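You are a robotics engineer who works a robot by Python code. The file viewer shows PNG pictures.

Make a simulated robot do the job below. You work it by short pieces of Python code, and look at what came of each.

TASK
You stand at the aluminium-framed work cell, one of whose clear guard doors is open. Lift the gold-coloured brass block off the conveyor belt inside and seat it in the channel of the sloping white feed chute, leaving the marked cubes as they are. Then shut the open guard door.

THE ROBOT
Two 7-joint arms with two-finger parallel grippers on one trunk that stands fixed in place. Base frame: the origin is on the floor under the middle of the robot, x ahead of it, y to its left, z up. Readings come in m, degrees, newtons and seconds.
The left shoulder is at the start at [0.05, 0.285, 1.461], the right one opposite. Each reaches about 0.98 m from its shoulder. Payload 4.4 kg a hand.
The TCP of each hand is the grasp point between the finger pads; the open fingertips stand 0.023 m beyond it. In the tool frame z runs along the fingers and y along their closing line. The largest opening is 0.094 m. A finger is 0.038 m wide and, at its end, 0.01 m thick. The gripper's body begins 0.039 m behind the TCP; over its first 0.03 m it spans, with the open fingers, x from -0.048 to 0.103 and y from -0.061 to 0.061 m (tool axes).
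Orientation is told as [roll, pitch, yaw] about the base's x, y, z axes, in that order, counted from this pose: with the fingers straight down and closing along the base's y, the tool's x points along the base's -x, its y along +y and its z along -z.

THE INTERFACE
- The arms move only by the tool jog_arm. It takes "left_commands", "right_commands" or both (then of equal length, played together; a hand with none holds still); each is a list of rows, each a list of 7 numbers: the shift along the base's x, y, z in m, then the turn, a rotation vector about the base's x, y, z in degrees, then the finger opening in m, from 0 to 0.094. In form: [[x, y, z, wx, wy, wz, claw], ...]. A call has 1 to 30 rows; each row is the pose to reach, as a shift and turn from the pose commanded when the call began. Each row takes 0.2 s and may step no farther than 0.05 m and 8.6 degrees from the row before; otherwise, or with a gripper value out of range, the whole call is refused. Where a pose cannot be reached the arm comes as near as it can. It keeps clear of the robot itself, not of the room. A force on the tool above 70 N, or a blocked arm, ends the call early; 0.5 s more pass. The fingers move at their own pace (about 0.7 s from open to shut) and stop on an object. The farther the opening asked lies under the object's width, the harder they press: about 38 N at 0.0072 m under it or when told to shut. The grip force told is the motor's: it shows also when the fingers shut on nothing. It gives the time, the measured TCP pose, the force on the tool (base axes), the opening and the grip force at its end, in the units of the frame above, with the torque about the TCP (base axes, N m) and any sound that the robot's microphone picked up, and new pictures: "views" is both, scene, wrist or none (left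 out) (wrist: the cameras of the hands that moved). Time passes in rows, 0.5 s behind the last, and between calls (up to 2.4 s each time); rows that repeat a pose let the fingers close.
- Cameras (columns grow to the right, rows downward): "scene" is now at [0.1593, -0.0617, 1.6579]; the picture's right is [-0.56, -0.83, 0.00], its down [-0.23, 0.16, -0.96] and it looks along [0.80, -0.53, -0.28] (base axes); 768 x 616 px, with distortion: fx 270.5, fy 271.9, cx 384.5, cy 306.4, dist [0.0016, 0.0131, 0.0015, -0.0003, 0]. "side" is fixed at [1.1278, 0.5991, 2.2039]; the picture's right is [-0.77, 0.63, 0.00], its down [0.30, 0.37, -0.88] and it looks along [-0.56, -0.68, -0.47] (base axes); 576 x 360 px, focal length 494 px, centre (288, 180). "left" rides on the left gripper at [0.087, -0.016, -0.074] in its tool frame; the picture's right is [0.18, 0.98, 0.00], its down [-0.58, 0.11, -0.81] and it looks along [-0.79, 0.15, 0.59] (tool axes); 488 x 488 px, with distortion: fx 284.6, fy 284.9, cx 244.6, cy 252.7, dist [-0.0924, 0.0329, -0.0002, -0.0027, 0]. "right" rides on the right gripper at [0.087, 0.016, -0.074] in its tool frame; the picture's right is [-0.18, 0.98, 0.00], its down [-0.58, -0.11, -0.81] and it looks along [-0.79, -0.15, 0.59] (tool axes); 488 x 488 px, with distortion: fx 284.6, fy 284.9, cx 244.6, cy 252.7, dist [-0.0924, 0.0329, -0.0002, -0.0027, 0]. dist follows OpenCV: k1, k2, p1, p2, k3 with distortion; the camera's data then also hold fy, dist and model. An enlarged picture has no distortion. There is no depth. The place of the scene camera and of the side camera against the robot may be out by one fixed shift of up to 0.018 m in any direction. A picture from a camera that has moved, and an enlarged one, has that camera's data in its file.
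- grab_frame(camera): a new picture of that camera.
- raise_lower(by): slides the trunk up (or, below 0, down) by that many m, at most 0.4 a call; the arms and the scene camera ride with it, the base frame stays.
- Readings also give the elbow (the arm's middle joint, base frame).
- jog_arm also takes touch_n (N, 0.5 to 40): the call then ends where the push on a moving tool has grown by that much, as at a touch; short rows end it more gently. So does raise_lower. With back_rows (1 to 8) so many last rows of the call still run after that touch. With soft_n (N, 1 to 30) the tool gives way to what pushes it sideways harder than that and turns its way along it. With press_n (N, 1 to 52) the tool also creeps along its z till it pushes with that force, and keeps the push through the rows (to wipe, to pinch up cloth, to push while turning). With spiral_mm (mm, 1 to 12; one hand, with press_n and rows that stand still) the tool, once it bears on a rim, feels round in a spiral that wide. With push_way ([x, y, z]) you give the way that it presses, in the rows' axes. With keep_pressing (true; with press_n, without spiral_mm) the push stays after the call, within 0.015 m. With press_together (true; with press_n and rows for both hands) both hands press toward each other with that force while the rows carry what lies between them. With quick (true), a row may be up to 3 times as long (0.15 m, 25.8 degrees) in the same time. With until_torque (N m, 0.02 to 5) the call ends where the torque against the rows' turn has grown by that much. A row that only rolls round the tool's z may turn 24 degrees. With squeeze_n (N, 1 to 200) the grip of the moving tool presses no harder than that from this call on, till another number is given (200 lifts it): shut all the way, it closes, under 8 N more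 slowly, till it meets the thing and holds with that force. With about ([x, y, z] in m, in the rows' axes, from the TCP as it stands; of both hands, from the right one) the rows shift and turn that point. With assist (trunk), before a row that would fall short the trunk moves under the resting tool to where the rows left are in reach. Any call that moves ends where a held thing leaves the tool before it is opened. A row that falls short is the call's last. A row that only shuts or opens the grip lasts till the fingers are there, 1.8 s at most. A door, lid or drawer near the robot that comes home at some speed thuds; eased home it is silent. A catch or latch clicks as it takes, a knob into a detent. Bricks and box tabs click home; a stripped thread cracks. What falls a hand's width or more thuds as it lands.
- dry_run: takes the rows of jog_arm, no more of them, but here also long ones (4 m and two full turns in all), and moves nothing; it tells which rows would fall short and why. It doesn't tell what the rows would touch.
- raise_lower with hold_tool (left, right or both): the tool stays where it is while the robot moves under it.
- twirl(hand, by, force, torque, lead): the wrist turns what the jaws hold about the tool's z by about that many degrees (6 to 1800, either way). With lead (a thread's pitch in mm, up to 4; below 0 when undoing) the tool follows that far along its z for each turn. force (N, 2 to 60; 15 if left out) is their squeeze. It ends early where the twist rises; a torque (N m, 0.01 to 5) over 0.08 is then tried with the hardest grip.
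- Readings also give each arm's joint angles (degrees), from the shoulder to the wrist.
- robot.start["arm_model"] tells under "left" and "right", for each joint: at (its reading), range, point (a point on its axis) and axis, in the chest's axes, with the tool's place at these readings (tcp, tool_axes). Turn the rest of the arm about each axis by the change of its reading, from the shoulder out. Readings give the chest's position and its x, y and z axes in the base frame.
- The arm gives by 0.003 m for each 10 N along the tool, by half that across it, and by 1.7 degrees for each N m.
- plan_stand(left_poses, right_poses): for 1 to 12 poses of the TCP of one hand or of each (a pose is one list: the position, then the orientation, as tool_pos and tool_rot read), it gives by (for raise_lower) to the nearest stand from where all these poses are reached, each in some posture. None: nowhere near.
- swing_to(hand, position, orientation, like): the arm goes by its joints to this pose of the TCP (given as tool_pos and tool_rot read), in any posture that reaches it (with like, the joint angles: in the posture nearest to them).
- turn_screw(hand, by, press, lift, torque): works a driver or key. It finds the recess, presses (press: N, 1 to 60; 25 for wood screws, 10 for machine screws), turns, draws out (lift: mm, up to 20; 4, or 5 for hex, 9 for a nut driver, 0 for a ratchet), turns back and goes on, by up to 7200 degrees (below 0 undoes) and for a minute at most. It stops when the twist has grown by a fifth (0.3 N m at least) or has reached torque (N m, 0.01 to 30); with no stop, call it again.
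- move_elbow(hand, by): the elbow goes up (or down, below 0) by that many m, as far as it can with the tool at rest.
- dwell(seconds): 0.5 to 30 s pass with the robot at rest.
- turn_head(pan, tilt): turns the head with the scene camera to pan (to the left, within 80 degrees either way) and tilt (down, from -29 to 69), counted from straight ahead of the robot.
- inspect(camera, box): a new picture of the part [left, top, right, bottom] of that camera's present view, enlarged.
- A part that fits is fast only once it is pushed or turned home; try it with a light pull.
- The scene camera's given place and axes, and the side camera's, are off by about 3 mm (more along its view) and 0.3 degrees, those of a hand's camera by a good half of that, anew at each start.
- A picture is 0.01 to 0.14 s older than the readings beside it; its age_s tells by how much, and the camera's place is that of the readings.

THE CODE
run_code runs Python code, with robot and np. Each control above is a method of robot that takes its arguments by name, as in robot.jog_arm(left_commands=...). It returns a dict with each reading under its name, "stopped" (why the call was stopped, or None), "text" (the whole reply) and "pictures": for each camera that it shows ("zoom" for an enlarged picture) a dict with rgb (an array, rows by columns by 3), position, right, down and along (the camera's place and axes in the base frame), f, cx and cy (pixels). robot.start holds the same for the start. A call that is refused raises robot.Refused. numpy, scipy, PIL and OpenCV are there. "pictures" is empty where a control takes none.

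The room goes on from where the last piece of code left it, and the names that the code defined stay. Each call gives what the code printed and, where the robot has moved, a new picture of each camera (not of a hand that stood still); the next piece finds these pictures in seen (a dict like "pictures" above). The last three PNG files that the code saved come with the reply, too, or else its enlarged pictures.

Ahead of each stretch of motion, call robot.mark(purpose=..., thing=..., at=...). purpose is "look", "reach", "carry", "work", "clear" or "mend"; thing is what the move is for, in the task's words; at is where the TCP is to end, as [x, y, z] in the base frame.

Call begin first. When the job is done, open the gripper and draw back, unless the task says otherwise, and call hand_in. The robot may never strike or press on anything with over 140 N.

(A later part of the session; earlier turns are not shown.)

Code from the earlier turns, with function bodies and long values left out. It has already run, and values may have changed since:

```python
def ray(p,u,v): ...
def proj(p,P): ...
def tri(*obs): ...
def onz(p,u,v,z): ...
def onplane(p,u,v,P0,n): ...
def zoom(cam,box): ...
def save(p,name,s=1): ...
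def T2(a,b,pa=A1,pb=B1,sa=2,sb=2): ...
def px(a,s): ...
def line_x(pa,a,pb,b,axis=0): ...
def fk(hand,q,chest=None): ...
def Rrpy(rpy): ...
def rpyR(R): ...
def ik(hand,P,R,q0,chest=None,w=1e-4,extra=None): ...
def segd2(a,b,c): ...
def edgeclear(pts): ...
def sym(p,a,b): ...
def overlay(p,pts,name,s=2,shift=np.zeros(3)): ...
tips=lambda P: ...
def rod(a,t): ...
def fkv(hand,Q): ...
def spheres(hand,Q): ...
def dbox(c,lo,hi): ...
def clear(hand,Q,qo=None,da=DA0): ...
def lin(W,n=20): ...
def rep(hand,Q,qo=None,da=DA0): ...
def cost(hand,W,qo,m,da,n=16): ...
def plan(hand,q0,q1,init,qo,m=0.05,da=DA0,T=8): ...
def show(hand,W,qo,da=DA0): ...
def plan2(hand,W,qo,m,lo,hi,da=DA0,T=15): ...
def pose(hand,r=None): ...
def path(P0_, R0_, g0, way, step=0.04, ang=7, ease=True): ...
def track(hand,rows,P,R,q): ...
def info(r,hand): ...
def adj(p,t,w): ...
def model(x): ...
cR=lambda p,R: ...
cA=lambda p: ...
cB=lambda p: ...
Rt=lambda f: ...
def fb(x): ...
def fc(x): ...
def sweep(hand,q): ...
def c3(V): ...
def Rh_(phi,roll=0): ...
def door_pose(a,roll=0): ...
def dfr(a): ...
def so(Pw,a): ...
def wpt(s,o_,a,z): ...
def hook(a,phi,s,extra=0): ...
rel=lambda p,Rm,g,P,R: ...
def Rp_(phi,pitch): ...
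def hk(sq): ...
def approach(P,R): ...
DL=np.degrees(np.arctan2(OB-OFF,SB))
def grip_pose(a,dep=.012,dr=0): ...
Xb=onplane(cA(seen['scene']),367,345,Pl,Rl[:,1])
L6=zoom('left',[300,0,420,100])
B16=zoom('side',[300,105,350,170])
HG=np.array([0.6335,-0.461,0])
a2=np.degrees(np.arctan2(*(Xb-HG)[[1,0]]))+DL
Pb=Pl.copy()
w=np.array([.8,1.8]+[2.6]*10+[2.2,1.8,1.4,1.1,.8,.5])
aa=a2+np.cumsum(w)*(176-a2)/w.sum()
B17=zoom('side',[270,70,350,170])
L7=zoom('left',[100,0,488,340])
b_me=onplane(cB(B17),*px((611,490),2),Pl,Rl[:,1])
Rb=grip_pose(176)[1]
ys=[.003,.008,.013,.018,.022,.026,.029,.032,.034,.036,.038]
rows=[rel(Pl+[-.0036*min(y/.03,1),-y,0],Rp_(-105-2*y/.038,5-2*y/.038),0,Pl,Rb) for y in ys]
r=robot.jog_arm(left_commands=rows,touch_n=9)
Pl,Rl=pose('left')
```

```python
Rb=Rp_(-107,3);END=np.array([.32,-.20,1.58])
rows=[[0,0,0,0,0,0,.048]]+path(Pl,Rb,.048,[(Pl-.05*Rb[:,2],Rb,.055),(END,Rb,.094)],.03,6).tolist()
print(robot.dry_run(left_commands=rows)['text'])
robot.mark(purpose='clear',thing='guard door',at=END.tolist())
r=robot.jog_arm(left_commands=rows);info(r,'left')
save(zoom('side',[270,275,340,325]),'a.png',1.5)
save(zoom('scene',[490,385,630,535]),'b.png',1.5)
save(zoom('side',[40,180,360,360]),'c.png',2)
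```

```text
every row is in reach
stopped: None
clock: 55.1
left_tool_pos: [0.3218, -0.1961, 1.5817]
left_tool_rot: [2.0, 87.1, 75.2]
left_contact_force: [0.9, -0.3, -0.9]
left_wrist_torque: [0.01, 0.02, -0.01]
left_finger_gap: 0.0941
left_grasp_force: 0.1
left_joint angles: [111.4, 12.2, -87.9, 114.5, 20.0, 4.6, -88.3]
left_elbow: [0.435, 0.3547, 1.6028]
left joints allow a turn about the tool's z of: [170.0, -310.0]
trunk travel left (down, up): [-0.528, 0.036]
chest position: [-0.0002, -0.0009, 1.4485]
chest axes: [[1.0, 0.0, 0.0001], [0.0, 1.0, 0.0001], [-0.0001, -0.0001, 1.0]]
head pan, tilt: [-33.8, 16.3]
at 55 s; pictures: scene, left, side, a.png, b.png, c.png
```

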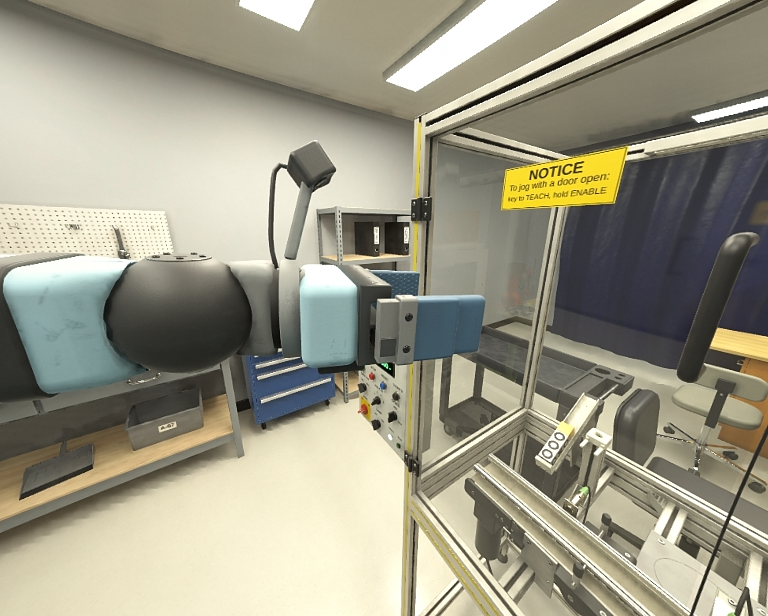

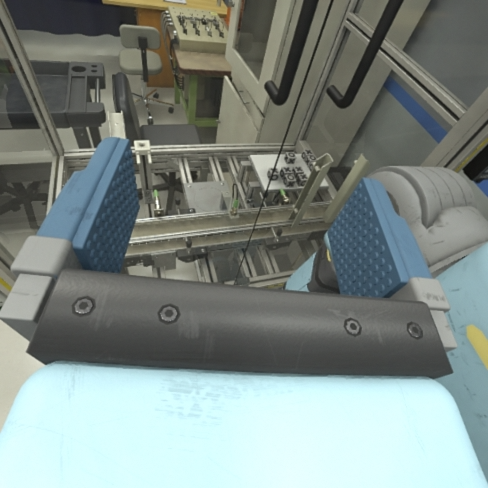

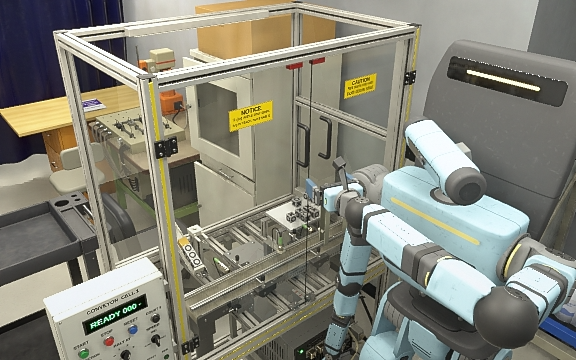

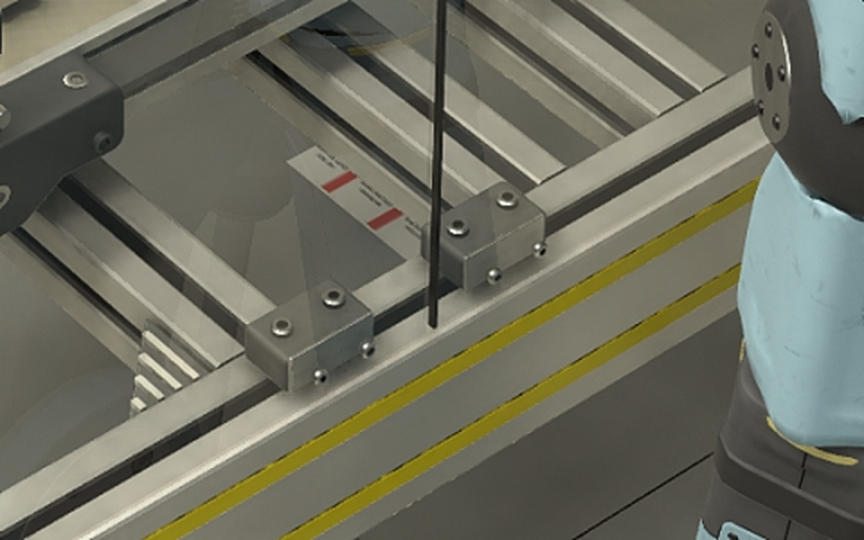

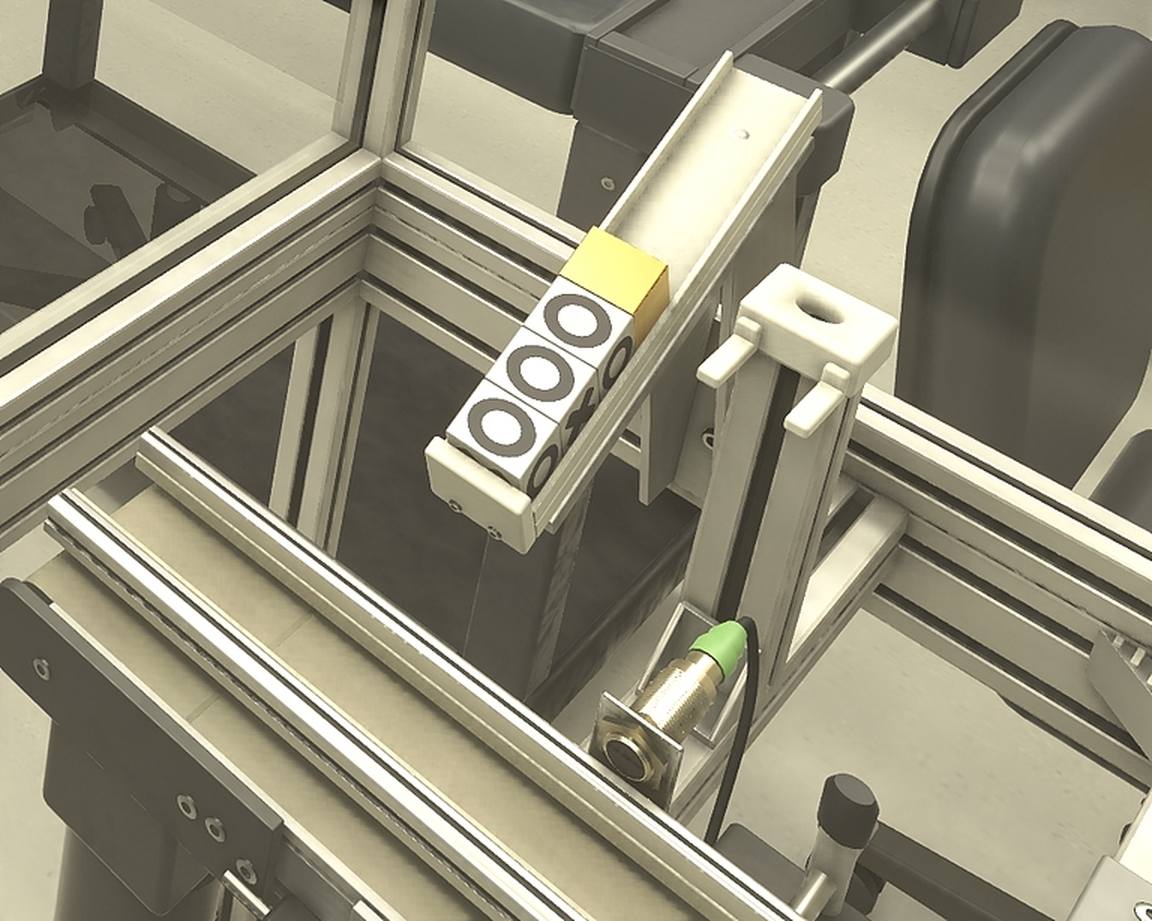

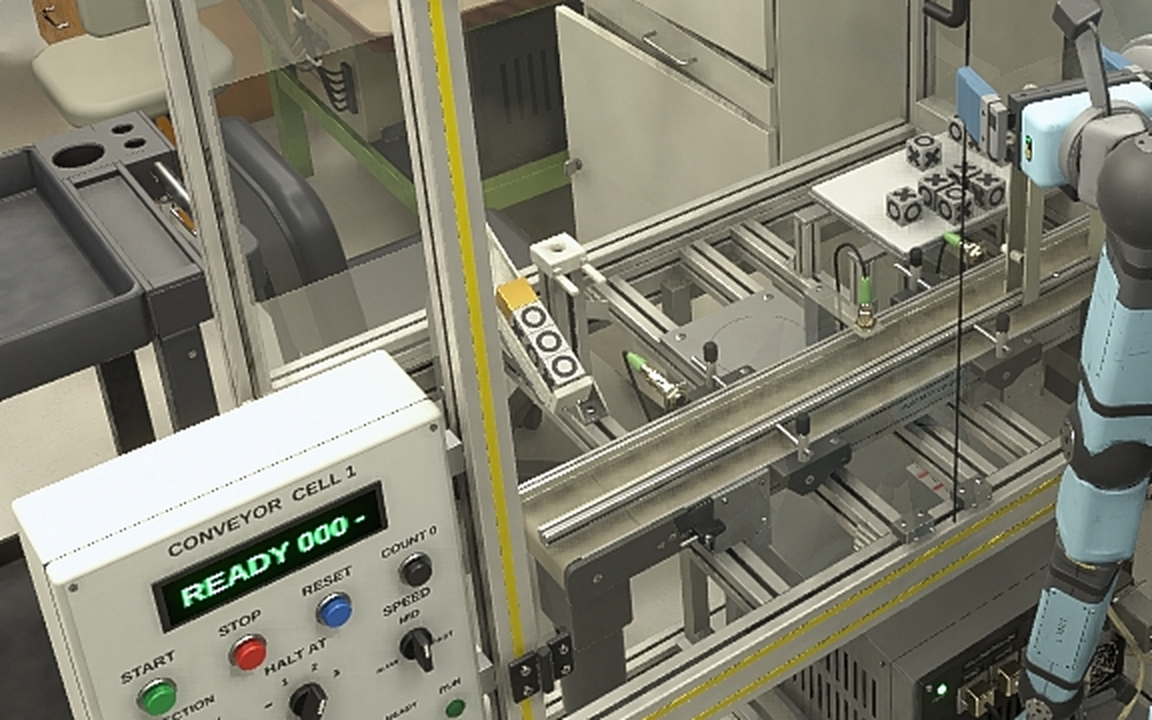

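Request:
hand_in()

```text
Handed in.
```

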